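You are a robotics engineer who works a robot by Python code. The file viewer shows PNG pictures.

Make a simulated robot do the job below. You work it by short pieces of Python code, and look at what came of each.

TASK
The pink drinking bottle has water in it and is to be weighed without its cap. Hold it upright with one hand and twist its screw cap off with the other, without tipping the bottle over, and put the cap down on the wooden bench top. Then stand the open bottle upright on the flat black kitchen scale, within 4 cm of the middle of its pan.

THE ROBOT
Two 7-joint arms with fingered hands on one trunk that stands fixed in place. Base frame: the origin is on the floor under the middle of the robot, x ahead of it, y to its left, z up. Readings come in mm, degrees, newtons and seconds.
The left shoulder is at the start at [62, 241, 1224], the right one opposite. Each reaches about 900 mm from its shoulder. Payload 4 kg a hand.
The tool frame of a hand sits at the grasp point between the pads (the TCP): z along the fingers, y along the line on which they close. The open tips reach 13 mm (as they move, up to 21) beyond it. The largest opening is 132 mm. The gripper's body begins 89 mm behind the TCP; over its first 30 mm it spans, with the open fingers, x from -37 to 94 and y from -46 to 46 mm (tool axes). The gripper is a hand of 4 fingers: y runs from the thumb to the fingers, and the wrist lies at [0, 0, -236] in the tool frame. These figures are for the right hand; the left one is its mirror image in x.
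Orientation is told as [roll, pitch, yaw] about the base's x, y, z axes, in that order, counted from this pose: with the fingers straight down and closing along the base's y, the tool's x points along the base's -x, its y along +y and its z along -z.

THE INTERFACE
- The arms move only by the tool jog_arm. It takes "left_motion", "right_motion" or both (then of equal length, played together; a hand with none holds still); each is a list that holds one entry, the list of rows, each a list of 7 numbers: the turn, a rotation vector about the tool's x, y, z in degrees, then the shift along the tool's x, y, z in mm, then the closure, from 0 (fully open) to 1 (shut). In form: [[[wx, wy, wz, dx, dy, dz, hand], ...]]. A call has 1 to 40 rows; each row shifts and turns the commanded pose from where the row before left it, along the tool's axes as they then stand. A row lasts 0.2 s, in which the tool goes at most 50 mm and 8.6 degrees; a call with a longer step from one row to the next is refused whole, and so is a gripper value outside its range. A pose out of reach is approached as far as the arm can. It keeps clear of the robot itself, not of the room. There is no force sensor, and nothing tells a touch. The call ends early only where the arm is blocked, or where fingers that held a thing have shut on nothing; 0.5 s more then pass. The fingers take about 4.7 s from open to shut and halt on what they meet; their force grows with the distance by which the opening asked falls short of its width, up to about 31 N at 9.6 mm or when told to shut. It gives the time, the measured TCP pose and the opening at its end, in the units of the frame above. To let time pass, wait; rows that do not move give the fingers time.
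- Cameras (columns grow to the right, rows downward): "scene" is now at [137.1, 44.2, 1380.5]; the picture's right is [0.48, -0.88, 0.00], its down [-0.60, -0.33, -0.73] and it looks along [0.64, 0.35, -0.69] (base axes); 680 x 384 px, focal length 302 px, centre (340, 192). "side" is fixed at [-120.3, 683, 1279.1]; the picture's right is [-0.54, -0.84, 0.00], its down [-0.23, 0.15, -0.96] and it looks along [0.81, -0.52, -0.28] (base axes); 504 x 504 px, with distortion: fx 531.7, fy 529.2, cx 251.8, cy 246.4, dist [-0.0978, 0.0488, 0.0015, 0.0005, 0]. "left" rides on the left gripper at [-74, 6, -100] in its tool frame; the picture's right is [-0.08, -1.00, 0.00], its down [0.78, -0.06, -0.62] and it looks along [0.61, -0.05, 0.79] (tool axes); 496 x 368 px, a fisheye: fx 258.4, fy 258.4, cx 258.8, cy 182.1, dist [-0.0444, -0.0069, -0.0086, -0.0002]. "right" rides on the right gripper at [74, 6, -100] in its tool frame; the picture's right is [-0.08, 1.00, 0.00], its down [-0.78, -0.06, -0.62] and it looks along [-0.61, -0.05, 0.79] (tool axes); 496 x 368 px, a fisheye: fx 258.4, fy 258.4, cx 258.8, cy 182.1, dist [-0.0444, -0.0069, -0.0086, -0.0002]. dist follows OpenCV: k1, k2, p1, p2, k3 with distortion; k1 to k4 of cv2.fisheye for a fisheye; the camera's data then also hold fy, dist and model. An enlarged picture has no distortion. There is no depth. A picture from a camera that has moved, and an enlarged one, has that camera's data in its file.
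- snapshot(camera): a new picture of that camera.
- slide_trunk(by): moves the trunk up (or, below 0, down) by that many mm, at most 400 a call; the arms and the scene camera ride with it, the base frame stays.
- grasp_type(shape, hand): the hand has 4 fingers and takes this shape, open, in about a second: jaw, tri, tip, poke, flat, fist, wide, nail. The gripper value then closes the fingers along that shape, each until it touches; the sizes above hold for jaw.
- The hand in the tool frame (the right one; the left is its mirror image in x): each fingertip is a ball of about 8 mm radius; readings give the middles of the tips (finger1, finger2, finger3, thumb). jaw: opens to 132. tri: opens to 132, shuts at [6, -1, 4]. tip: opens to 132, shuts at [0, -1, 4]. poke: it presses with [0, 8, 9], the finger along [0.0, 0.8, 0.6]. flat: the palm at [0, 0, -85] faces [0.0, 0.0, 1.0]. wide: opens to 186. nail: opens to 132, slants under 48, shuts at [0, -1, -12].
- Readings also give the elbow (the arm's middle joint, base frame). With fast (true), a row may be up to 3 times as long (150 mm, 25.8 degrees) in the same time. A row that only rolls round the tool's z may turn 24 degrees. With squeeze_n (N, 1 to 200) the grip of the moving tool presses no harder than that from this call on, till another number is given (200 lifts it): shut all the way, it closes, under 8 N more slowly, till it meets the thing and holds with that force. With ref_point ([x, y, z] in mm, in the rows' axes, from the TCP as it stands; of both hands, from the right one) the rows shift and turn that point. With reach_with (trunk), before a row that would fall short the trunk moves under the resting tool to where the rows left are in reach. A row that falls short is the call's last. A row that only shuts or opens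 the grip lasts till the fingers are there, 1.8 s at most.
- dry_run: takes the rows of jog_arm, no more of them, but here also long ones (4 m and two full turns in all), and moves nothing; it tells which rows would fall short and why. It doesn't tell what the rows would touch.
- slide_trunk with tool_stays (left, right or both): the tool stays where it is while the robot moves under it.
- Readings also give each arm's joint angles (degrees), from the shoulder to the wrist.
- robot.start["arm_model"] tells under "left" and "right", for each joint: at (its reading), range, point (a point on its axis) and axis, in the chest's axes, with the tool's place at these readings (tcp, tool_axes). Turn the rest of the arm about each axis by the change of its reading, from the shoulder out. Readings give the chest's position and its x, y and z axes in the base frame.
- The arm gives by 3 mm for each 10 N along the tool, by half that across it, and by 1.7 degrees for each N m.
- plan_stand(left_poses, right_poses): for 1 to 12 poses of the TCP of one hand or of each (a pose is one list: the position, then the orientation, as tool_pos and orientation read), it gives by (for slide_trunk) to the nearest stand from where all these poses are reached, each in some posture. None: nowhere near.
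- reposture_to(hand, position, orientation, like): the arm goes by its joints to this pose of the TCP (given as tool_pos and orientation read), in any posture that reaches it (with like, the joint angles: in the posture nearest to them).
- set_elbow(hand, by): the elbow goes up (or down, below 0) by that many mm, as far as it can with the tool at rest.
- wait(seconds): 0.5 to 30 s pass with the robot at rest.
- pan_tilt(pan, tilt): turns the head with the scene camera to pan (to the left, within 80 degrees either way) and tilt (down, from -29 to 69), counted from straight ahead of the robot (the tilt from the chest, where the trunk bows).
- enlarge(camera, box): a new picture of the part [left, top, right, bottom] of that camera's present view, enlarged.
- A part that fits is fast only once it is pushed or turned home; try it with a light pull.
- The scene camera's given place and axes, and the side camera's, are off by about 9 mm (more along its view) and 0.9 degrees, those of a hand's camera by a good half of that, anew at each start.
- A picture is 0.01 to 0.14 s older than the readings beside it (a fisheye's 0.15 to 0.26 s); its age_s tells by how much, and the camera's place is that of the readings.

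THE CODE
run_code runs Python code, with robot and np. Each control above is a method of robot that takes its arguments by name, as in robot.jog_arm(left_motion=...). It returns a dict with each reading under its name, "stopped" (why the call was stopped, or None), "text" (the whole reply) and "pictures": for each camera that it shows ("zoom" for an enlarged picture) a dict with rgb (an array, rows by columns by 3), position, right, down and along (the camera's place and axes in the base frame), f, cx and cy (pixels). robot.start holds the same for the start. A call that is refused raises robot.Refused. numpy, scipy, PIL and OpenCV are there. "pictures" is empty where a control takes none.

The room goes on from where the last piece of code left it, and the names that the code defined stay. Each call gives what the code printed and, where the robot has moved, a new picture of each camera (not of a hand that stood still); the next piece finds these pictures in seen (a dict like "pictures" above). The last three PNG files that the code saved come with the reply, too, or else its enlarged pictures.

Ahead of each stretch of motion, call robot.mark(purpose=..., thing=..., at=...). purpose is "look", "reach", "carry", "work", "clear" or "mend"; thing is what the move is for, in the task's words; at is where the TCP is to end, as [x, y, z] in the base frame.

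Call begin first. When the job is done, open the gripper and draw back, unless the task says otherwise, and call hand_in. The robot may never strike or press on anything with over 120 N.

Request:
begin()

```text
The code runs in /workdir/runs/start0.
t: 0.0
left_tool_pos: [346.3, 386.2, 1158.4]
left_orientation: [0.0, -0.1, 0.0]
left_gripper_width: 131.8
left_shape: jaw
left_fingertips: [[-23.1, 73.7, 4.6], [-0.5, 73.7, 5.3], [23.8, 73.8, 4.6], [0.8, -76.1, 4.0]]
left_joint angles: [169.6, -13.8, -39.3, 124.4, 22.8, -56.2, 39.3]
left_elbow: [162.2, 176.5, 1547.8]
right_tool_pos: [452.2, 83.4, 1258.6]
right_orientation: [0.0, -0.1, 0.0]
right_gripper_width: 132.2
right_shape: jaw
right_fingertips: [[22.6, 74.2, 4.8], [0.0, 73.5, 5.1], [-22.7, 74.0, 3.8], [0.1, -74.6, 4.1]]
right_joint angles: [149.9, -8.0, 55.0, 69.9, -22.2, -84.6, -35.6]
right_elbow: [257.5, -169.5, 1497.8]
trunk travel left (down, up): [-236.0, 115.0]
chest position: [40.6, 0.1, 1225.1]
chest axes: [[0.999, 0.0, -0.045], [0.0, 1.0, 0.0], [0.045, 0.0, 0.999]]
head pan, tilt: [28.8, 43.3]
at 0 s; pictures: scene, right, left, side
```

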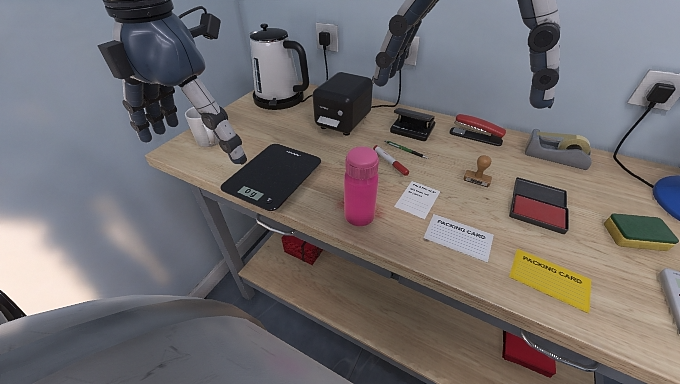

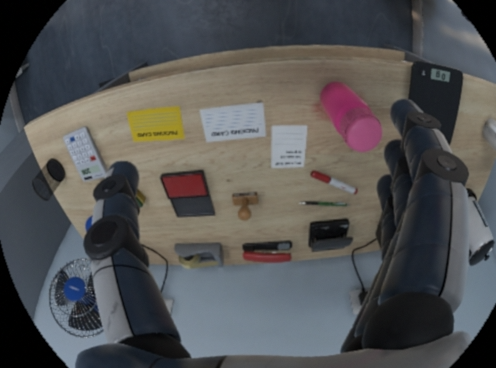

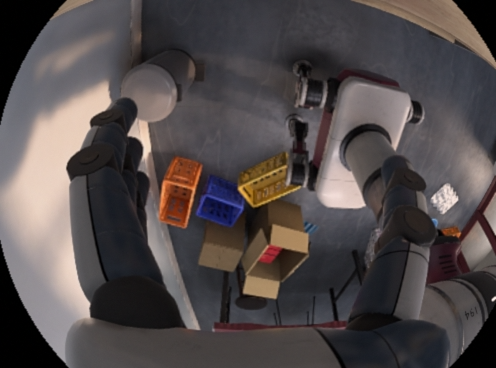

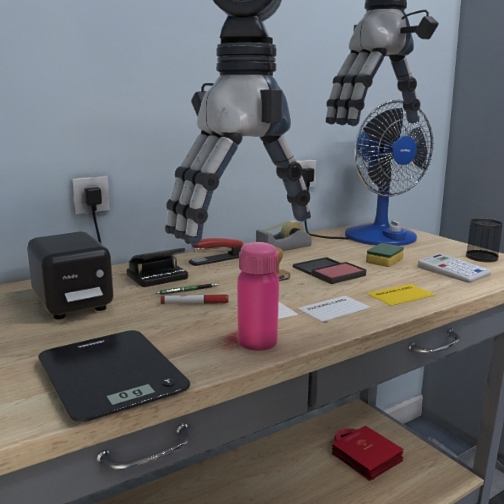

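```python
import json, cv2
from PIL import Image
print(robot.start.keys())
print(robot.start['arm_model'])
for k,p in robot.start['pictures'].items():
    print(k,{a:b for a,b in p.items() if a!='rgb'})
z1=robot.enlarge(camera='scene',box=[310,135,420,240])
z2=robot.enlarge(camera='side',box=[195,230,325,360])
z3=robot.enlarge(camera='right',box=[300,70,400,160])
for z in (z1,z2,z3):
    p=z['pictures']['zoom'];print(p['rgb'].shape,{a:b for a,b in p.items() if a!='rgb'})
```

```text
dict_keys(['stopped', 'text', 't', 'left_tool_pos', 'left_orientation', 'left_gripper_width', 'left_shape', 'left_fingertips', 'left_joint angles', 'left_elbow', 'right_tool_pos', 'right_orientation', 'right_gripper_width', 'right_shape', 'right_fingertips', 'right_joint angles', 'right_elbow', 'trunk travel left (down, up)', 'chest position', 'chest axes', 'head pan, tilt', 'pictures', 'arm_model'])
{'left': {'at': [169.6, -13.82, -39.29, 124.42, 22.84, -56.17, 39.35], 'range': [[-66.0, 170.0], [-23.0, 147.0], [-147.0, 147.0], [2.0, 144.0], [-164.0, 164.0], [-115.0, 115.0], [-172.0, 172.0]], 'point': [[20.0, 170.2, 0.0], [20.0, 241.2, 0.0], [38.1, 216.6, 98.3], [104.2, 177.9, 328.1], [178.0, 247.6, 298.2], [296.8, 386.0, 183.5], [299.3, 386.0, 128.6]], 'axis': [[0.0, -1.0, 0.0], [-0.9836, 0.0, 0.1806], [-0.1754, 0.2389, -0.9551], [-0.5895, 0.7515, 0.2962], [-0.5513, -0.6423, 0.5325], [0.7725, -0.6341, 0.0348], [-0.045, 0.0, 0.999]], 'slides': [False, False, False, False, False, False, False], 'tcp': [307.4, 386.0, -52.6], 'tool_axes': [[-0.999, 0.0001, -0.045], [0.0001, 1.0, 0.0], [0.045, 0.0, -0.999]]}, 'right': {'at': [149.88, -7.97, 55.0, 69.88, -22.17, -84.6, -35.61], 'range': [[-66.0, 170.0], [-23.0, 147.0], [-147.0, 147.0], [2.0, 144.0], [-164.0, 164.0], [-115.0, 115.0], [-172.0, 172.0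]], 'point': [[20.0, -170.2, 0.0], [20.0, -241.2, 0.0], [71.2, -226.9, 88.2], [203.9, -168.9, 282.2], [272.7, -91.4, 303.9], [398.3, 83.0, 289.2], [400.8, 83.0, 234.3]], 'axis': [[0.0, -1.0, 0.0], [0.865, 0.0, -0.5019], [0.497, 0.1387, 0.8566], [-0.7484, 0.5681, 0.3423], [0.5833, 0.8094, -0.0679], [0.8122, -0.5823, 0.0366], [0.045, 0.0, -0.999]], 'slides': [False, False, False, False, False, False, False], 'tcp': [409.0, 83.0, 53.1], 'tool_axes': [[-0.999, 0.0001, -0.045], [0.0001, 1.0, 0.0], [0.045, 0.0, -0.999]]}}
scene {'position': array([ 137.1,   44.2, 1380.5]), 'right': array([ 0.4815, -0.8764,  0.    ]), 'down': array([-0.6015, -0.3305, -0.7273]), 'along': array([ 0.6375,  0.3502, -0.6863]), 'f': 301.9, 'cx': 340.0, 'cy': 192.0, 'age_s': 0.023}
right {'position': array([ 378. ,   87.4, 1359.8]), 'right': array([7.78e-02, 9.97e-01, 2.00e-04]), 'down': array([ 0.7846, -0.0614,  0.617 ]), 'along': array([ 0.6152, -0.0478, -0.787 ]), 'f': 258.4, 'cx': 258.8, 'cy': 182.1, 'fy': 258.4, 'dist': array([-0.0444, -0.0069, -0.0086, -0.0002]), 'model': 'fisheye', 'age_s': 0.172}
left {'position': array([ 419.4,  392.7, 1257.4]), 'right': array([ 0.0779, -0.997 , -0.0015]), 'down': array([-0.7849, -0.0623,  0.6165]), 'along': array([-0.6148, -0.0469, -0.7874]), 'f': 258.4, 'cx': 258.8, 'cy': 182.1, 'fy': 258.4, 'dist': array([-0.0444, -0.0069, -0.0086, -0.0002]), 'model': 'fisheye', 'age_s': 0.23}
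side {'position': array([-120.3,  683. , 1279.1]), 'right': array([-0.5433, -0.8396,  0.    ]), 'down': array([-0.235 ,  0.1521, -0.96  ]), 'along': array([ 0.806 , -0.5216, -0.28  ]), 'f': 531.7, 'cx': 251.8, 'cy': 246.4, 'fy': 529.2, 'dist': array([-0.0978,  0.0488,  0.0015,  0.0005,  0.    ]), 'model': 'radial', 'age_s': 0.095}
(384, 680, 3) {'position': array([ 137.1,   44.2, 1380.5]), 'right': array([ 0.4815, -0.8764,  0.    ]), 'down': array([-0.6015, -0.3305, -0.7273]), 'along': array([ 0.6375,  0.3502, -0.6863]), 'f': 1104.1, 'cx': 248.6, 'cy': 208.5, 'age_s': 0.023}
(504, 504, 3) {'position': array([-120.3,  683. , 1279.1]), 'right': array([-0.5433, -0.8396,  0.    ]), 'down': array([-0.235 ,  0.1521, -0.96  ]), 'along': array([ 0.806 , -0.5216, -0.28  ]), 'f': 2041.2, 'cx': 220.3, 'cy': 63.4, 'age_s': 0.095}
(496, 496, 3) {'position': array([ 378. ,   87.4, 1359.8]), 'right': array([7.78e-02, 9.97e-01, 2.00e-04]), 'down': array([ 0.7846, -0.0614,  0.617 ]), 'along': array([ 0.6152, -0.0478, -0.787 ]), 'f': 953.7, 'cx': -154.1, 'cy': 547.2, 'age_s': 0.172}
at 0 s; pictures: 002_zoom.png, 003_zoom.png, 004_zoom.png
```

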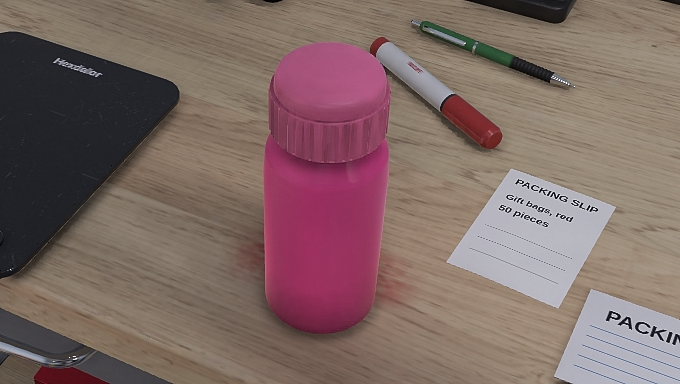

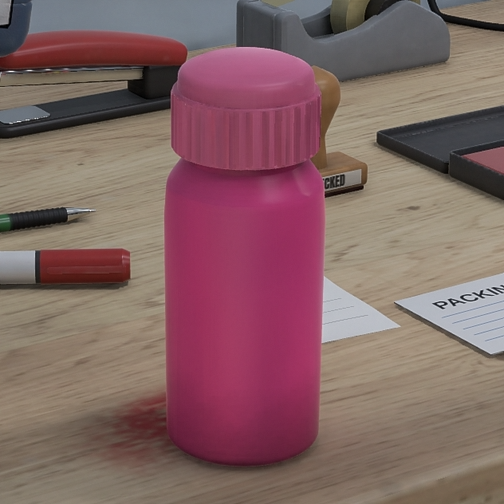

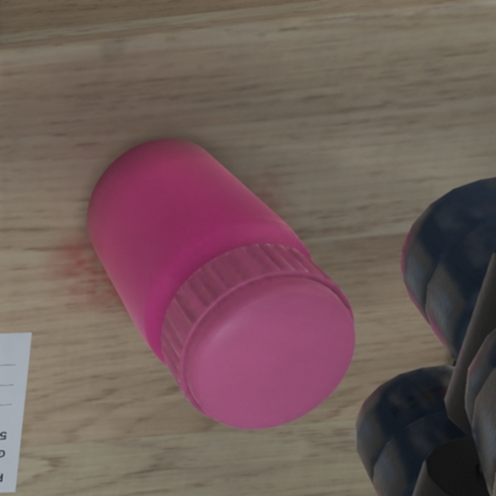

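```python
from scipy.spatial.transform import Rotation as Rot
from scipy.optimize import least_squares
np.set_printoptions(precision=2,suppress=True,linewidth=160)
def camR(p):
    M=np.array([p['right'],p['down'],p['along']],float)
    u,s,vt=np.linalg.svd(M); return u@vt
def Kof(p): return np.array([[p['f'],0,p['cx']],[0,p.get('fy',p['f']),p['cy']],[0,0,1.]])
def ray(p,uv):
    uv=np.array(uv,float).reshape(1,1,2)
    m=p.get('model')
    if m=='fisheye': n=cv2.fisheye.undistortPoints(uv,Kof(p),np.array(p['dist'],float))[0,0]
    elif m=='radial': n=cv2.undistortPoints(uv,Kof(p),np.array(p['dist'],float))[0,0]
    else: n=np.array([(uv[0,0,0]-p['cx'])/p['f'],(uv[0,0,1]-p['cy'])/p['f']])
    d=camR(p).T@np.array([n[0],n[1],1]); return np.array(p['position'],float),d/np.linalg.norm(d)
def proj(p,X):
    X=np.atleast_2d(np.array(X,float)); c=(X-np.array(p['position']))@camR(p).T
    m=p.get('model')
    if m=='fisheye': return cv2.fisheye.projectPoints(c.reshape(-1,1,3),np.zeros(3),np.zeros(3),Kof(p),np.array(p['dist'],float))[0].reshape(-1,2)
    if m=='radial': return cv2.projectPoints(c.reshape(-1,1,3),np.zeros(3),np.zeros(3),Kof(p),np.array(p['dist'],float))[0].reshape(-1,2)
    return np.c_[c[:,0]/c[:,2]*p['f']+p['cx'],c[:,1]/c[:,2]*p['f']+p['cy']]
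def tri(obs):
    A=np.zeros((3,3));b=np.zeros(3);rs=[]
    for p,uv in obs:
        o,d=ray(p,uv);M=np.eye(3)-np.outer(d,d);A+=M;b+=M@o;rs.append((o,M))
    X=np.linalg.solve(A,b);return X,np.array([np.linalg.norm(M@(X-o)) for o,M in rs])
def onz(p,uv,z):
    o,d=ray(p,uv);return o+d*(z-o[2])/d[2]
P0=robot.start['pictures']
Z1,Z2,Z3=[z['pictures']['zoom'] for z in (z1,z2,z3)]
print('cap top',tri([(Z1,(330,75)),(Z2,(247,66)),(Z3,(272,356))]))
print('bottom',tri([(Z1,(321,293)),(Z2,(243,433)),(Z3,(158,207))]))
def zoom(c,box): return robot.enlarge(camera=c,box=box)['pictures']['zoom']
A1=zoom('scene',[380,140,620,320]);A2=zoom('side',[260,220,460,340]);A3=zoom('right',[115,80,325,240])
```

```text
cap top (array([ 554.88,  230.48, 1041.28]), array([4.24, 2.04, 4.15]))
bottom (array([557.22, 230.4 , 873.58]), array([6.03, 2.15, 5.32]))
at 0 s; pictures: 005_zoom.png, 006_zoom.png, 007_zoom.png
```

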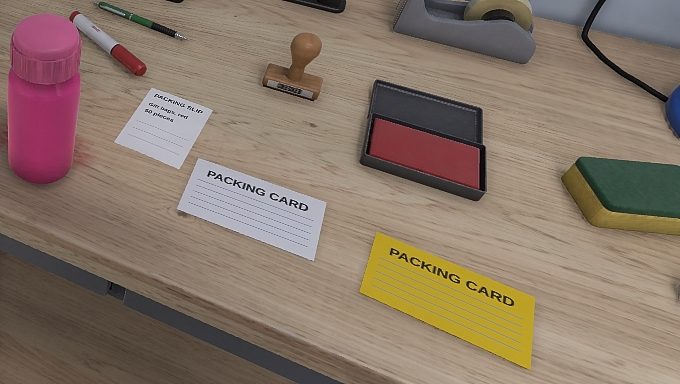

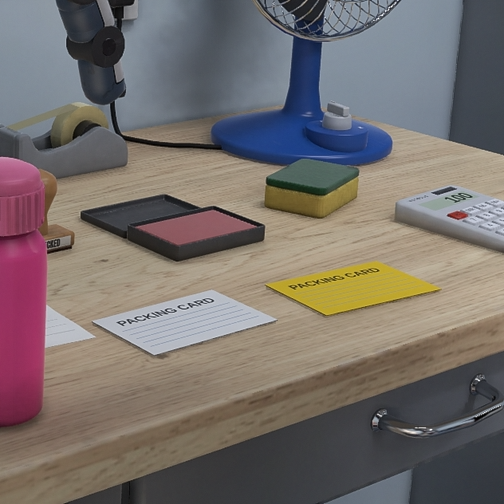

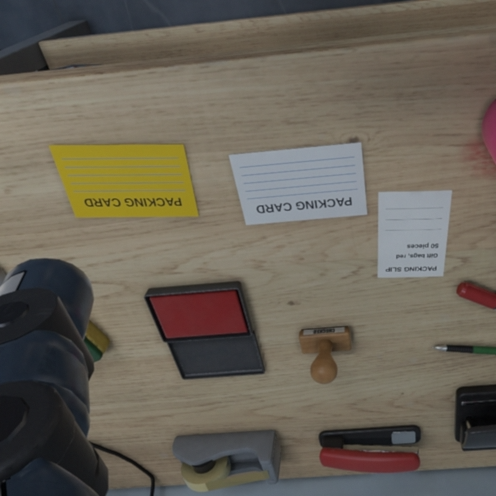

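```python
B1=zoom('scene',[200,130,345,225]);B2=zoom('side',[25,295,205,455]);B3=zoom('right',[390,45,490,165])
```

```text
at 0 s; pictures: 008_zoom.png, 009_zoom.png, 010_zoom.png
```

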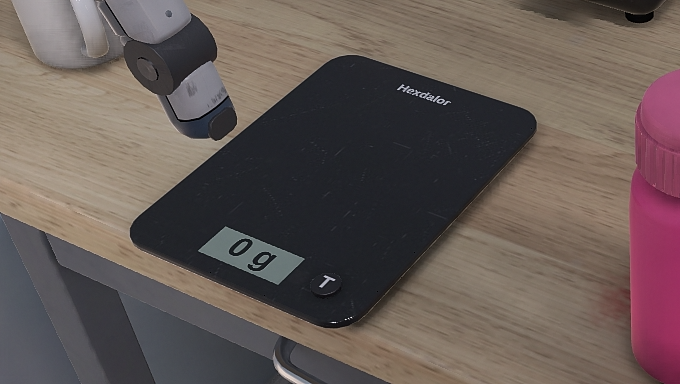

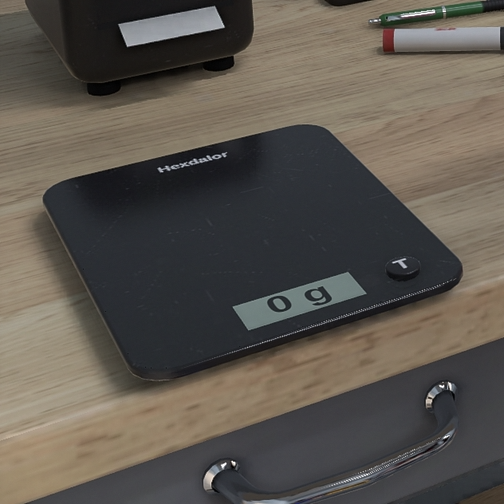

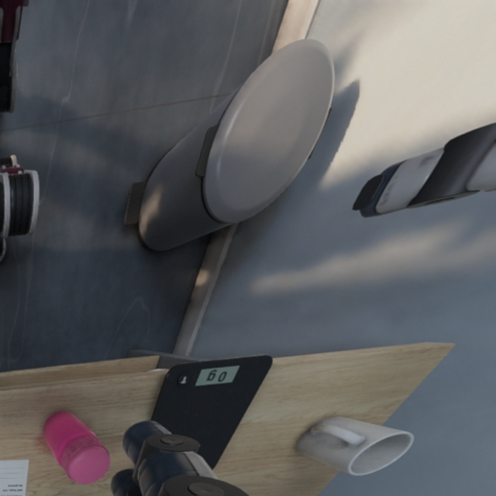

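```python
pts={
 'w_fl':[(A1,(198,158)),(A2,(92.5,322)),(A3,(367,214))],
 'w_fr':[(A1,(326.5,202)),(A2,(217.5,290.5)),(A3,(246,224.5))],
 'w_nr':[(A1,(314,261)),(A2,(277,320.5)),(A3,(229,155))],
 'w_nl':[(A1,(177,209)),(A2,(153,355)),(A3,(361.5,142.5))],
 'y_fl':[(A1,(376,232)),(A2,(265,284)),(A3,(198.5,216))],
 'y_fr':[(A1,(535.5,296)),(A2,(377,261.5)),(A3,(75,217))],
 'y_nr':[(A1,(531,370)),(A2,(441,289.5)),(A3,(49.5,144.5))],
 'y_nl':[(A1,(359.5,292)),(A2,(326,315)),(A3,(184,144.5))],
 's_nr':[(A1,(178.5,169)),(A2,(95,337)),(A3,(378.5,192))],
 's_nl':[(A1,(114.5,142)),(A3,(452,190))],
 's_fl':[(A1,(151,88)),(A3,(443,276.5))],
 's_fr':[(A1,(212.5,109.5)),(A3,(377,278))],
 'd_nl':[(B1,(197.5,251)),(B2,(248,330.5)),(B3,(232.5,382))],
 'd_fl':[(B1,(225.5,226.5)),(B2,(232,305.5))],
 'd_fr':[(B1,(305,258.5)),(B2,(347.5,272.5))],
 'd_nr':[(B1,(278.5,285)),(B2,(367,295))],
 'T':[(B1,(326,282)),(B2,(402,263.5)),(B3,(183,380))],
 'pen':[(Z1,(575,87)),(Z2,(95,210)),(A3,(434,347.5))],
 'cap':[(Z1,(330,75)),(Z2,(247,66)),(Z3,(272,356))],
}
pts['d_nl'][2]=(B3,(239.5,365.5)); pts['d_fl'].append((B3,(232,381.5))); pts['d_fr'].append((B3,(195,386))); pts['d_nr'].append((B3,(202,370)))
for k,v in pts.items(): print(k,*tri(v))
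def toolR(o): return Rot.from_euler('xyz',o,degrees=True).as_matrix()@np.diag([-1.,1,-1])
S=robot.start
for h in ('left','right'):
    W=np.array(S[h+'_tool_pos'])+np.array(S[h+'_fingertips'])@toolR(S[h+'_orientation']).T
    print(h,W); print(proj(P0['scene'],W),proj(P0['side'],W))
C1=zoom('scene',[110,90,270,180]);C2=zoom('side',[155,150,325,270]);C3=zoom('scene',[360,20,580,130])
from PIL import ImageDraw
def overlay(p,Xs,name,r=3,col='red'):
    im=Image.fromarray(p['rgb'].astype('uint8'));d=ImageDraw.Draw(im)
    for u,v in proj(p,Xs): d.ellipse([u-r,v-r,u+r,v+r],outline=col)
    im.save(name)
W=np.vstack([np.array(S[h+'_tool_pos'])+np.array(S[h+'_fingertips'])@toolR(S[h+'_orientation']).T for h in ('left','right')])
overlay(C1,W,'a.png');overlay(C2,W,'b.png');overlay(C3,W,'c.png')
```

```text
w_fl [641.51  82.93 871.82] [4.63 1.71 3.52]
w_fr [642.59 -47.4  871.97] [5.91 3.7  2.38]
w_nr [568.46 -47.73 869.34] [4.94 2.8  4.89]
w_nl [565.4   82.64 871.54] [4.57 2.64 4.8 ]
y_fl [630.95 -94.98 870.04] [4.52 2.28 3.97]
y_fr [ 623.73 -226.87  868.01] [6.63 3.84 5.41]
y_nr [ 545.6  -219.56  867.72] [5.55 4.14 6.04]
y_nl [554.38 -88.61 869.73] [4.58 3.02 4.94]
s_nr [618.7   96.78 870.  ] [4.32 1.92 4.1 ]
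s_nl [606.97 166.04 892.63] [2.34 2.34]
s_fl [714.34 161.77 886.96] [1.96 1.96]
s_fr [708.36  88.49 890.34] [1.38 1.38]
d_nl [469.7  510.12 893.33] [6.4  4.14 6.28]
d_fl [493.33 510.04 894.05] [6.64 4.14 6.33]
d_fr [495.33 450.98 892.44] [5.87 3.31 5.68]
d_nr [471.09 450.78 892.35] [6.22 3.21 5.85]
T [484.02 425.58 894.71] [5.44 3.86 5.88]
pen [831.88 152.92 878.02] [5.24 2.75 4.52]
cap [ 554.88  230.48 1041.28] [4.24 2.04 4.15]
left [[ 369.41  459.9  1153.84]
 [ 346.81  459.9  1153.1 ]
 [ 322.51  460.   1153.76]
 [ 345.51  310.1  1154.4 ]]
[[170.32 116.56]
 [157.36 123.95]
 [141.94 131.52]
 [234.89 153.36]] [[175.33 218.6 ]
 [185.01 223.65]
 [196.07 228.04]
 [304.46 205.81]]
right [[ 429.61  157.6  1253.76]
 [ 452.21  156.9  1253.5 ]
 [ 474.91  157.4  1254.84]
 [ 452.11    8.8  1254.5 ]]
[[379.97  75.12]
 [388.81  68.09]
 [396.13  59.99]
 [540.66  97.4 ]] [[355.25 112.82]
 [344.43 112.44]
 [333.48 110.97]
 [414.72 110.84]]
at 0 s; pictures: a.png, b.png, c.png
```

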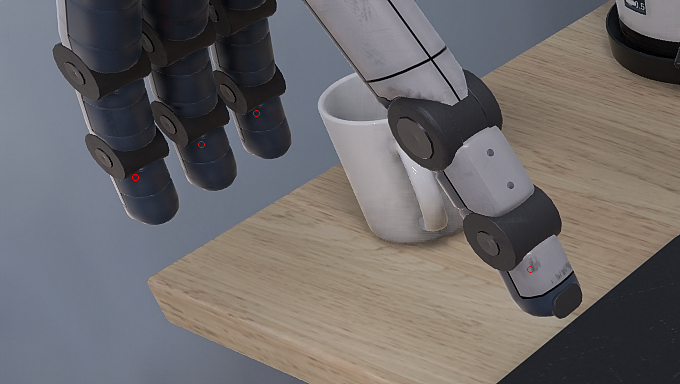

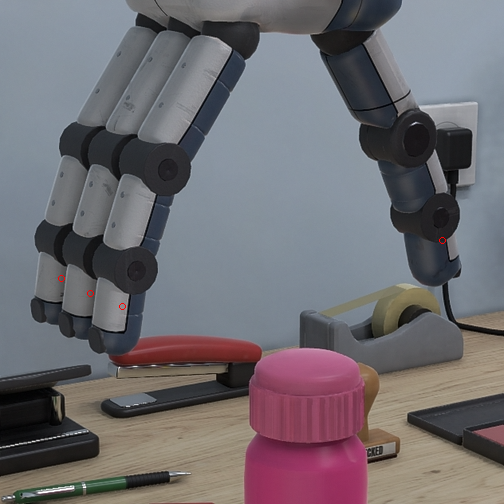

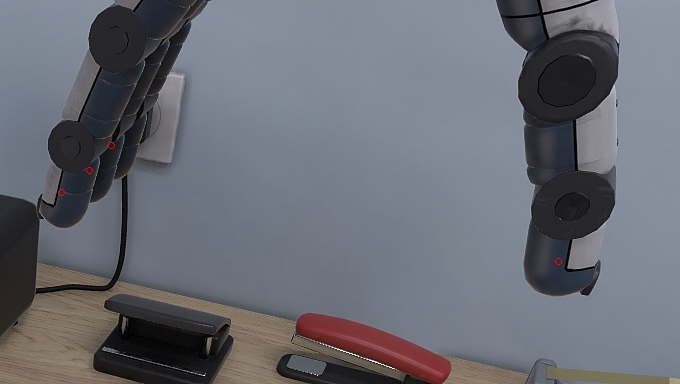

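```python
D1=zoom('right',[70,130,180,240]);D2=zoom('right',[355,85,465,215])
overlay(D1,W[7:],'a.png');overlay(D2,W[4:7],'b.png')
im=P0['left'];overlay(im,W[:4],'c.png')
```

```text
at 0 s; pictures: a.png, b.png, c.png
```

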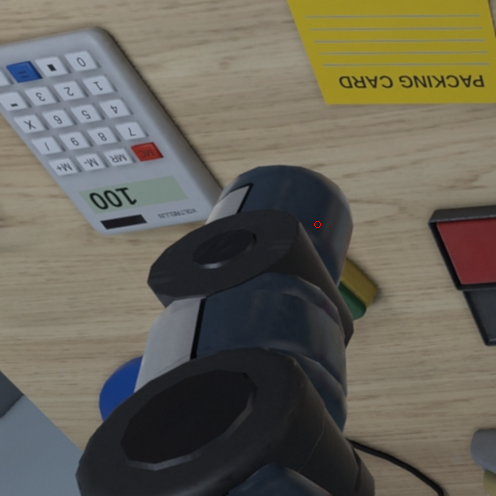

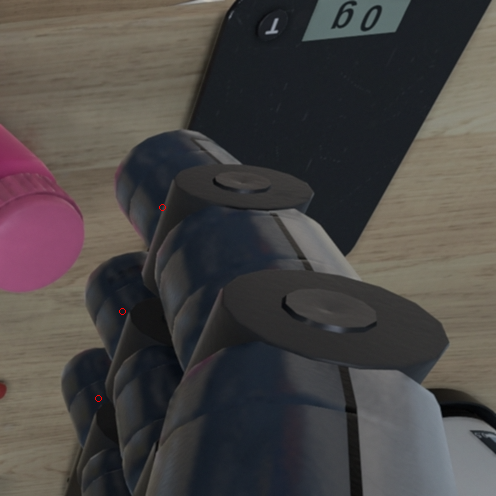

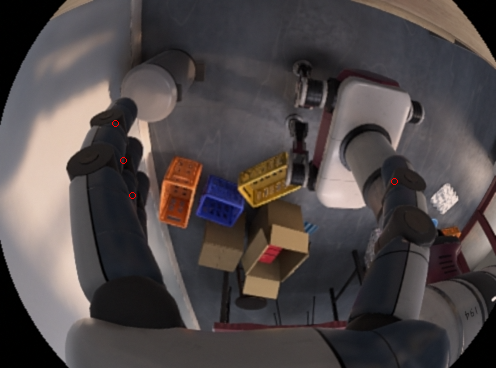

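```python
camof={id(p):c for c,l in dict(scene=[Z1,A1,B1,C1,C3,P0['scene']],side=[Z2,A2,B2,C2,P0['side']],right=[Z3,A3,B3,D1,D2,P0['right']]).items() for p in l}
known=[(W[0],C1,(266,134)),(W[1],C1,(210,166)),(W[2],C1,(151,198)),(W[3],C1,(541,287)),
       (W[2],C2,(118,331)),(W[1],C2,(86,318)),(W[3],C2,(432,262)),
       (W[4],C3,(62,205)),(W[7],C3,(556,265)),
       (W[7],D1,(292,226)),(W[4],D2,(175,190)),(W[5],D2,(137,302)),(W[6],D2,(102,390))]
def corr(p,c):
    # c: [rotvec in cam axes deg, shift in cam axes mm]
    R=camR(p); q=dict(p); R2=Rot.from_rotvec(c[:3],degrees=True).as_matrix().T@R
    q['right'],q['down'],q['along']=R2; q['position']=np.array(p['position'])+R.T@c[3:]; return q
names=list(pts); X0=np.array([tri(pts[k])[0] for k in names])
flat=[i for i,k in enumerate(names) if k[:2] in('w_','y_','s_')]
dsp=[i for i,k in enumerate(names) if k[:2] in('d_',)]
cn=['scene','side','right']
def res(x,wk=1):
    cs=dict(zip(cn,x[:18].reshape(3,6)));X=x[21:].reshape(-1,3);r=[]
    for c,s in zip(cn,(1,1,.55)):
        r+=list(cs[c][:3]/(.55*s))+list(cs[c][3:]/(np.array([5,5,9])*s))
    for i,k in enumerate(names):
        for p,uv in pts[k]: r+=list((proj(corr(p,cs[camof[id(p)]]),X[i])[0]-uv)/(3 if k=='cap' else 1.))
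    r+=list((X[flat,2]-x[18])/.3)+list((X[dsp,2]-x[19])/.3)+[x[20]/3]
    for Xk,p,uv in known:
        sig=1.5*p['f']/np.linalg.norm(Xk-p['position'])
        r+=list(wk*(proj(corr(p,cs[camof[id(p)]]),Xk-[0,0,x[20]])[0]-uv)/sig)
    return np.array(r)
for wk in (0,1):
    sol=least_squares(res,np.r_[np.zeros(18),871,893,0,X0.ravel()],args=(wk,))
    print(sol.cost,sol.x[:18].reshape(3,6),sol.x[18:21])
    print(dict(zip(names,sol.x[21:].reshape(-1,3))))
CS=dict(zip(cn,sol.x[:18].reshape(3,6)))
print(sol.fun[-26:])
```

```text
27.16776883763994 [[ 0.07 -0.33  0.45 -1.18  1.16 -3.55]
 [ 0.33 -0.22 -0.39  7.51 -0.64 -6.09]
 [ 0.17 -0.16  0.45  1.73  1.47  5.03]] [880.07 896.15   0.  ]
{'w_fl': array([634.01,  84.23, 880.1 ]), 'w_fr': array([633.89, -43.87, 880.23]), 'w_nr': array([559.94, -43.14, 880.01]), 'w_nl': array([559.14,  84.12, 880.06]), 'y_fl': array([621.21, -89.49, 880.14]), 'y_fr': array([ 611.84, -216.84,  880.11]), 'y_nr': array([ 535.6 , -210.08,  880.02]), 'y_nl': array([546.11, -83.27, 880.08]), 's_nr': array([610.68,  98.34, 879.93]), 's_nl': array([614.92, 170.64, 880.07]), 's_fl': array([719.26, 164.6 , 880.06]), 's_fr': array([715.42,  90.67, 880.08]), 'd_nl': array([469.43, 509.25, 896.16]), 'd_fl': array([493.58, 509.22, 896.31]), 'd_fr': array([494.06, 449.66, 896.11]), 'd_nr': array([469.7 , 449.25, 896.02]), 'T': array([482.74, 424.53, 898.76]), 'pen': array([823.82, 152.31, 884.59]), 'cap': array([ 551.35,  228.85, 1046.42])}
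33.740503856035346 [[ 0.05 -0.33  0.7  -0.11 -1.61 -1.82]
 [ 0.14 -0.12 -0.32  4.36 -5.29 -5.94]
 [-0.13 -0.13  0.75  1.4   0.32  5.66]] [880.87 897.4    1.18]
{'w_fl': array([635.79,  84.57, 880.89]), 'w_fr': array([634.94, -43.27, 881.02]), 'w_nr': array([561.05, -42.33, 880.83]), 'w_nl': array([560.92,  84.64, 880.88]), 'y_fl': array([622.01, -88.72, 880.94]), 'y_fr': array([ 611.94, -215.54,  880.9 ]), 'y_nr': array([ 535.91, -208.56,  880.82]), 'y_nl': array([547.03, -82.29, 880.89]), 's_nr': array([612.53,  98.72, 880.73]), 's_nl': array([617.13, 170.91, 880.88]), 's_fl': array([721.5 , 164.56, 880.86]), 's_fr': array([717.19,  90.68, 880.87]), 'd_nl': array([473.31, 510.14, 897.42]), 'd_fl': array([497.47, 510.06, 897.56]), 'd_fr': array([497.64, 450.36, 897.35]), 'd_nr': array([473.28, 449.99, 897.28]), 'T': array([486.2, 425.2, 900. ]), 'pen': array([826.63, 152.05, 884.75]), 'cap': array([ 553.18,  228.82, 1047.62])}
[ 0.23 -0.21  0.79 -0.17 -0.56  0.11 -0.09 -0.19 -0.63 -0.36 -0.62 -0.56  0.44  0.17  0.03 -0.79  0.24 -0.12  0.48 -0.57 -0.4  -0.36 -1.05 -0.72  0.71 -0.17]
at 0 s; pictures: none, as the robot has not moved
```

```python
def cc(p): return corr(p,CS[camof[id(p)]])
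def ring(c,r,z,n=72):
    a=np.linspace(0,2*np.pi,n);return np.c_[c[0]+r*np.cos(a),c[1]+r*np.sin(a),np.full(n,z)]
def drawrings(p,rings,name,s=2):
    im=Image.fromarray(p['rgb'].astype('uint8'));im=im.resize((im.width*s,im.height*s),Image.LANCZOS);d=ImageDraw.Draw(im)
    for R_ in rings: d.line([tuple(x) for x in (proj(p,R_)+.5)*s],fill='lime',width=1)
    im.save(name)
b=np.array([553.2,228.8])
p=cc(Z2)
def axis_pt(p,uv,b):
    o,d=ray(p,uv);t=((b-o[:2])@d[:2])/(d[:2]@d[:2]);X=o+t*d
    return X[2],np.cross(np.r_[d[:2],0]/np.linalg.norm(d[:2]),np.r_[X[:2]-b,0])[2]
for uv in [(167,430),(319,430),(165,200),(325,200),(172,145),(320,145),(171,95),(321,95),(178,75),(315,75)]: print(uv,axis_pt(p,uv,b))
def front(p,uv,b,r):
    o,d=ray(p,uv);t=((b-o[:2])@d[:2])/(d[:2]@d[:2])-r/np.linalg.norm(d[:2]);return (o+t*d)[2]
print([front(p,uv,b,r) for uv,r in [((244,463),30),((246,171),32),((246,113),32),((246,88),27)]])
p=cc(Z1)
for uv in [(265,285),(378,290),(264,160),(389,160),(269,120),(390,115)]: print(uv,axis_pt(p,uv,b))
rs=[ring(b,32.5,886),ring(b,32.5,992),ring(b,31.5,1012),ring(b,31.5,1035),ring(b,27,1047)]
drawrings(cc(Z2),rs,'a.png');drawrings(cc(Z3),rs,'b.png')
def topmap(p,z,xr=(380,950),yr=(-100,750),s=1.2):
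    xs=np.arange(xr[1],xr[0],-1/s);ys=np.arange(yr[1],yr[0],-1/s)
    Y,X=np.meshgrid(ys,xs);uv=proj(p,np.c_[X.ravel(),Y.ravel(),np.full(X.size,z)]).astype('float32')
    im=Image.fromarray(cv2.remap(p['rgb'].astype('uint8'),uv[:,0].reshape(X.shape),uv[:,1].reshape(X.shape),cv2.INTER_CUBIC));d=ImageDraw.Draw(im)
    for x in range(400,xr[1],50): d.line([(0,(xr[1]-x)*s),(im.width,(xr[1]-x)*s)],fill=(0,255,0) if x%100==0 else (90,160,90));d.text((2,(xr[1]-x)*s),str(x),fill='yellow')
    for y in range(-200,yr[1],50): d.line([((yr[1]-y)*s,0),((yr[1]-y)*s,im.height)],fill=(0,255,0) if y%100==0 else (90,160,90));d.text(((yr[1]-y)*s+2,2),str(y),fill='yellow')
    return im
topmap(cc(P0['scene']),880.5).save('c.png')
# scale edges
def lineint(a,b,c,d):
    t=np.linalg.solve(np.c_[(b-a)[:2],-(d-c)[:2]],(c-a)[:2]);return a+t[0]*(b-a)
for p,E in ((cc(B1),[[(135,220),(328,61)],[(358,55),(525,108)],[(535,131),(362,316)],[(320,323),(140,246)]]),(cc(B2),[[(44,205),(128,362)],[(58,182),(295,125)],[(330,131),(459,260)],[(445,284),(165,374)]])):
    L=[[onz(p,u,897) for u in e] for e in E]
    Cn=np.array([lineint(*L[i],*L[(i+1)%4]) for i in range(4)]);print(Cn,Cn.mean(0))
```

```text
(167, 430) (np.float64(882.7908603780338), np.float64(35.4546674588872))
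(319, 430) (np.float64(883.5028714932196), np.float64(-31.225494799668773))
(165, 200) (np.float64(989.874405014491), np.float64(36.0383197867251))
(325, 200) (np.float64(990.4928542411664), np.float64(-31.819310101260854))
(172, 145) (np.float64(1014.3790654324218), np.float64(33.02700150595319))
(320, 145) (np.float64(1014.9357037084844), np.float64(-29.255000859340335))
(171, 95) (np.float64(1036.3822600562535), np.float64(33.405347984352915))
(321, 95) (np.float64(1036.9127233170454), np.float64(-29.269376679996235))
(178, 75) (np.float64(1045.0548168450423), np.float64(30.472934004194688))
(315, 75) (np.float64(1045.5364343772558), np.float64(-26.614586244876698))
[np.float64(881.9015618215916), np.float64(1013.7858767673486), np.float64(1038.480060800016), np.float64(1047.4891238047103)]
(265, 285) (np.float64(891.3851901365267), np.float64(33.11946574261309))
(378, 290) (np.float64(892.3566438766449), np.float64(-35.02105219620073))
(264, 160) (np.float64(991.1252318609775), np.float64(33.40616604801288))
(389, 160) (np.float64(995.0222530799701), np.float64(-33.973980527259606))
(269, 120) (np.float64(1018.6919089863379), np.float64(30.690194830927833))
(390, 115) (np.float64(1025.4304315002298), np.float64(-32.22610172471671))
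[[679.6  564.79 897.  ]
 [681.37 395.04 897.  ]
 [461.34 393.26 897.  ]
 [461.1  562.97 897.  ]] [570.85 479.02 897.  ]
[[678.76 566.05 897.  ]
 [679.61 396.38 897.  ]
 [461.57 396.85 897.  ]
 [460.13 564.36 897.  ]] [570.02 480.91 897.  ]
at 0 s; pictures: a.png, b.png, c.png
```

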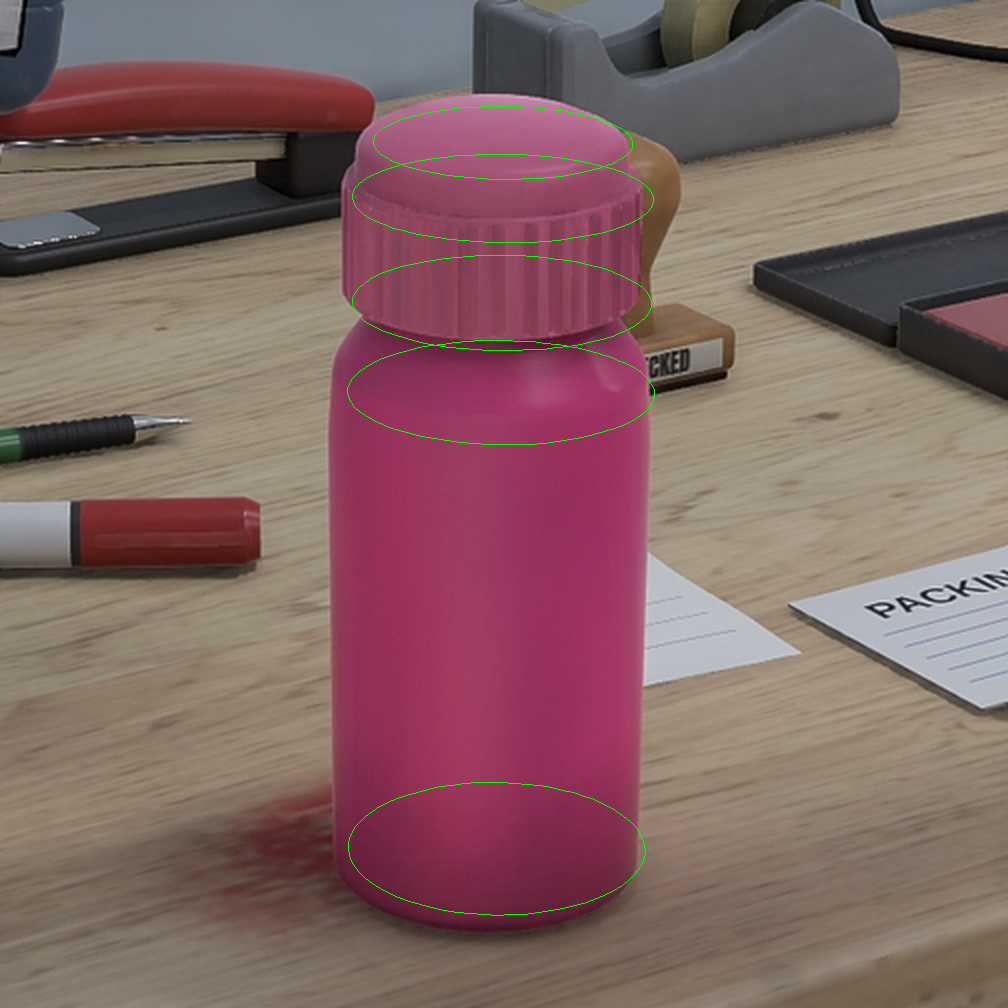

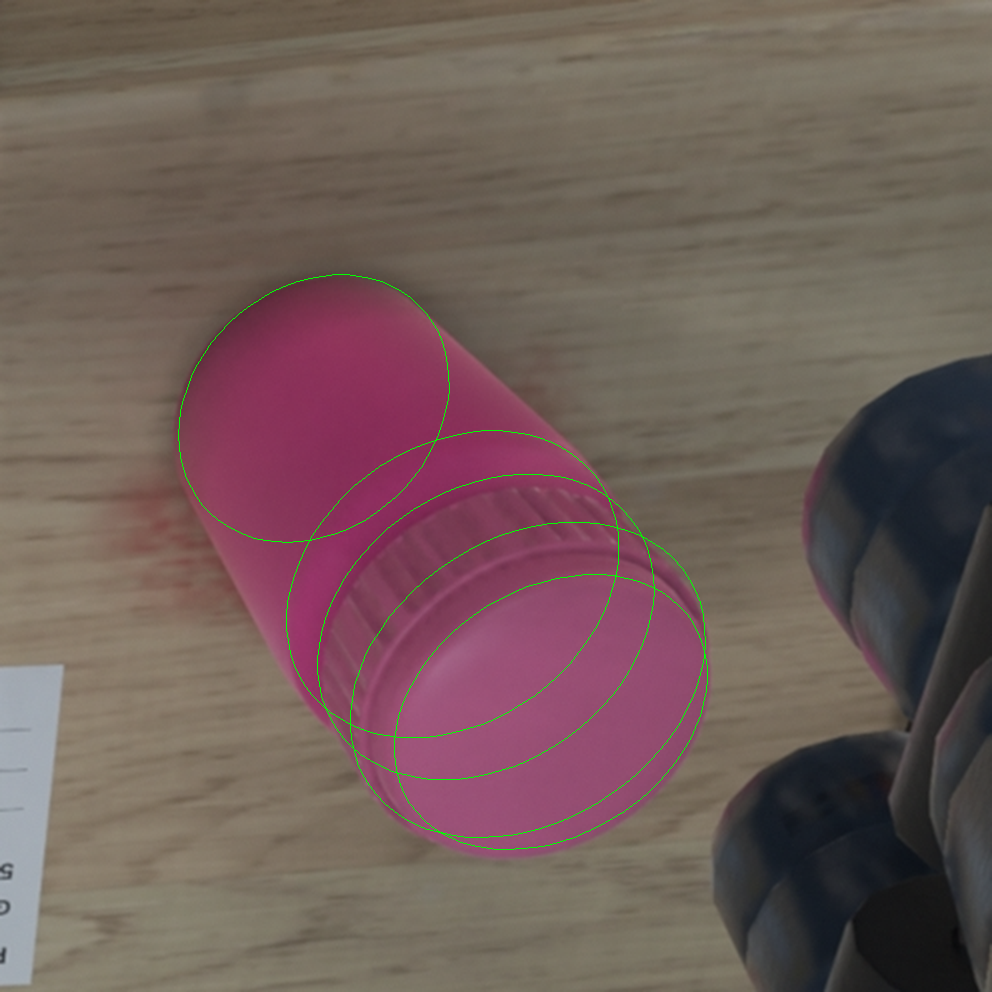

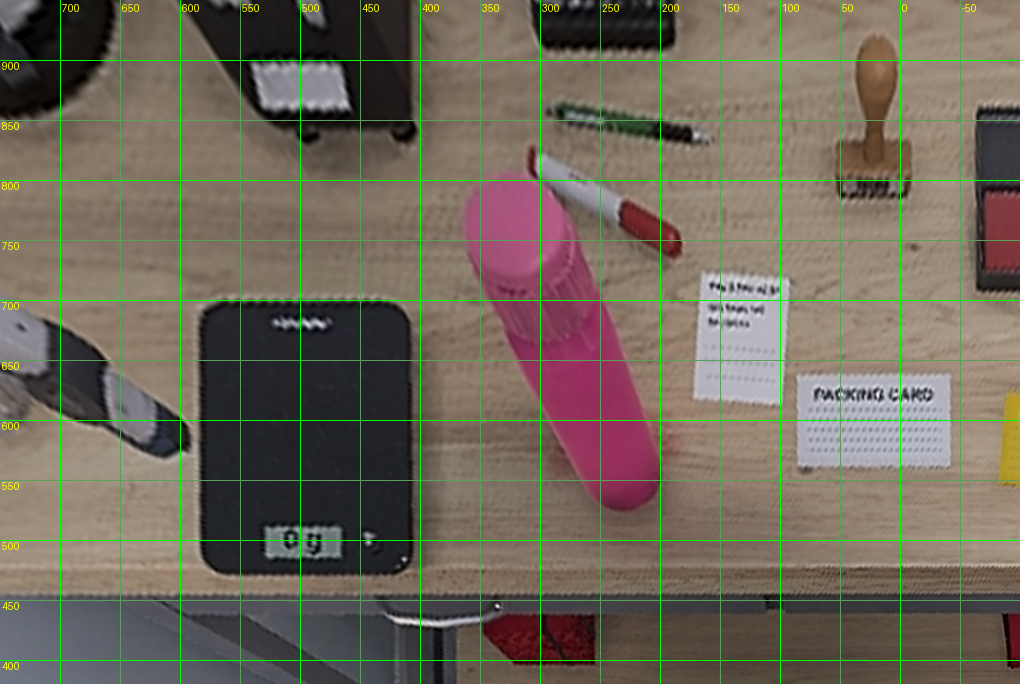

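```python
b=np.array([555.7,229.4])
def ori(R): return Rot.from_matrix(R@np.diag([-1.,1,-1])).as_euler('xyz',degrees=True)
def sideR(yaw,tilt=0):
    # fingers horizontal toward yaw, tilt down; tool x down
    R=np.array([[0,0,-1],[0,1,0],[1,0,0.]]).T
    return Rot.from_euler('z',yaw,degrees=True).as_matrix()@Rot.from_euler('y',tilt,degrees=True).as_matrix()@R
print(ori(sideR(-20,5)))
for yaw in (-60,0,60,120):
    print(yaw,robot.plan_stand(right_poses=[[b[0],b[1],1035,0,0,yaw]])['text'])
for yaw in (-45,-20,0,20):
    print(yaw,robot.plan_stand(left_poses=[[b[0],b[1],948,*ori(sideR(yaw,1))],[578,480,965,*ori(sideR(yaw,1))]])['text'])
AM=robot.start['arm_model']
def fk(h,q,chest=None):
    m=AM[h];R=np.eye(3);t=np.zeros(3);pts=[]
    for i in range(7):
        p=np.array(m['point'][i]);a=np.array(m['axis'][i]);a=a/np.linalg.norm(a)
        pts.append(R@p+t)
        Ri=Rot.from_rotvec(a*np.radians(q[i]-m['at'][i])).as_matrix()
        t=R@(p-Ri@p)+t;R=R@Ri
    cp,ca=chest if chest else (S['chest position'],S['chest axes'])
    C=np.array(ca).T;cp=np.array(cp)
    return cp+C@(R@np.array(m['tcp'])+t),C@R@np.array(m['tool_axes']).T,cp+np.array(pts)@C.T
for h in ('left','right'): print(fk(h,S[h+'_joint angles']))
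```

```text
[ -0. -85. -20.]
-60 by: None
0 by: None
60 by: None
120 by: None
-45 by: -100.0
-20 by: 0.0
0 by: 0.0
20 by: 0.0
(array([ 345.23,  386.2 , 1158.78]), array([[-1.,  0., -0.],
       [ 0.,  1., -0.],
       [ 0., -0., -1.]]), array([[  60.58,  170.3 , 1224.2 ],
       [  60.58,  241.3 , 1224.2 ],
       [  83.09,  216.73, 1321.6 ],
       [ 159.46,  178.12, 1548.21],
       [ 231.84,  247.83, 1515.03],
       [ 345.38,  386.23, 1395.12],
       [ 345.38,  386.22, 1340.16]]))
(array([ 451.5 ,   83.12, 1259.63]), array([[-1., -0.,  0.],
       [-0.,  1., -0.],
       [-0., -0., -1.]]), array([[  60.58, -170.1 , 1224.2 ],
       [  60.58, -241.1 , 1224.2 ],
       [ 115.66, -226.75, 1310.02],
       [ 256.88, -168.62, 1497.88],
       [ 326.55,  -91.08, 1516.42],
       [ 451.3 ,   83.36, 1495.98],
       [ 451.35,   83.3 , 1441.02]]))
at 0 s; pictures: scene, side
```

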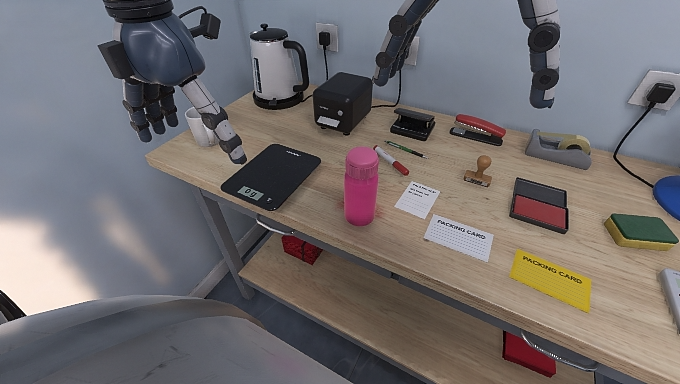

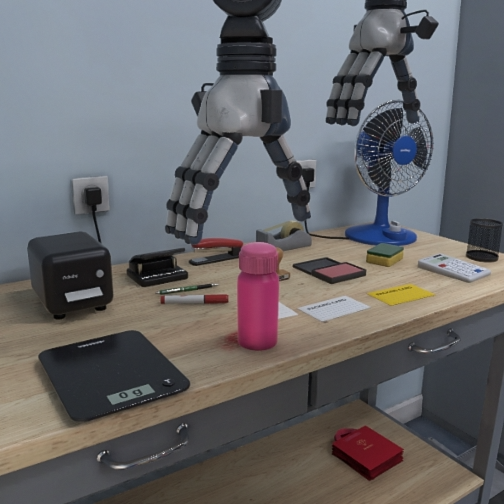

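```python
def ik(h,pos,R,q0,chest=None,w=1e-3):
    rg=np.array(AM[h]['range'])
    def f(q):
        p,Rq,_=fk(h,q,chest);return np.r_[p-pos,Rot.from_matrix(Rq@R.T).as_rotvec(degrees=True)*3,w*(q-q0)]
    s=least_squares(f,np.clip(q0,rg[:,0]+.1,rg[:,1]-.1),bounds=(rg[:,0],rg[:,1]));return s.x,np.linalg.norm(s.fun[:6])
rng=np.random.default_rng(0)
def fam(h,pos,R,n=25):
    rg=np.array(AM[h]['range']);out=[]
    for i in range(n):
        q,e=ik(h,np.array(pos,float),R,rng.uniform(rg[:,0],rg[:,1]))
        if e<.5: out.append(np.r_[q,fk(h,q)[2][3]])
    out=np.array(out);return out[np.argsort(out[:,-1])].round(0) if len(out) else out
print(fam('left',[556,229,948],sideR(-20)))
print(fam('right',[522,140,1038],toolR([0,0,0])))
def rows_between(p0,R0,wps,maxd=45,maxa=8):
    rows=[];p=np.array(p0,float);R=R0
    for p1,R1,g,*n in wps:
        p1=np.array(p1,float);rv=Rot.from_matrix(R.T@R1).as_rotvec(degrees=True)
        k=n[0] if n else max(1,int(np.ceil(max(np.linalg.norm(p1-p)/maxd,np.linalg.norm(rv)/maxa))))
        dp=(p1-p)/k
        for i in range(k):
            rows.append([*(rv/k),*(R.T@dp),g]);R=R@Rot.from_rotvec(rv/k,degrees=True).as_matrix()
        p=p1
    return [[float(x) for x in r] for r in rows]
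Rl=sideR(-20,0);pre=np.r_[b,952]-Rl[:,2]*110
r=robot.dry_run(left_motion=[rows_between(S['left_tool_pos'],toolR(S['left_orientation']),[(pre,Rl,0),(np.r_[b,948],Rl,0)])]);print(r['text'])
```

```text
[[   3.   52.  147.  118.  -62.   22.   15.   86.  503. 1001.]
 [  16.   61.  128.  118.  -66.   33.   26.  124.  529. 1045.]
 [  19.   61.  125.  118.  114.  -34. -153.  129.  531. 1050.]
 [  33.   65.  107.  118.  114.  -41. -148.  156.  539. 1079.]
 [  60.   65.   75.  118.  -64.   53.   40.  201.  539. 1124.]
 [  62.   65.   73.  118.  -64.   53.   40.  205.  539. 1127.]
 [  72.   63.   60.  118.  -63.   58.   43.  225.  534. 1147.]
 [  76.   61.   55.  118.  118.  -60. -136.  234.  531. 1154.]
 [  95.   49.   28.  118.  124.  -75. -126.  297.  491. 1207.]
 [  98.  -13.  -22.  118.  -10.  115.  109.  399.  176. 1230.]]
[[  86.  -13.  111.   61. -107. -106.  -20.  388. -138. 1197.]
 [  86.  -13.  110.   61. -106. -105.  -20.  389. -139. 1198.]
 [  96.  -10.   94.   61.  -88.  -95.  -19.  392. -149. 1248.]
 [ 100.  -10.   89.   61.   97.   91.  161.  390. -150. 1265.]
 [ 104.  -11.   82.   61.  104.   87.  160.  387. -148. 1284.]
 [ 117.  -15.   60.   61.  130.   74.  153.  362. -126. 1344.]
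 [ 122.  -18.   51.   61.  141.   69.  149.  348. -111. 1363.]
 [ 127.  -23.   41.   61.  156.   66.  142.  327.  -89. 1380.]
 [ 127.  -23.   41.   61.  -24.  -66.  -38.  327.  -89. 1380.]]
left hand would fall short: row 4, 5, 6, 7, 8, 9, 10, 11, 12 (row 4: joint 1, 4 at its end (1 is at the shoulder); short by 9.0 mm and 3.0 degrees; another posture of the arm reaches the last pose; with reach_with the robot looks for a place from which the rows are in reach)
left fingertips at the last pose, as now bent (base frame): [[586.0, 297.0, 971.0], [586.0, 297.0, 948.0], [586.0, 297.0, 925.0], [533.0, 156.0, 948.0]]
at 0 s; pictures: scene, side
```

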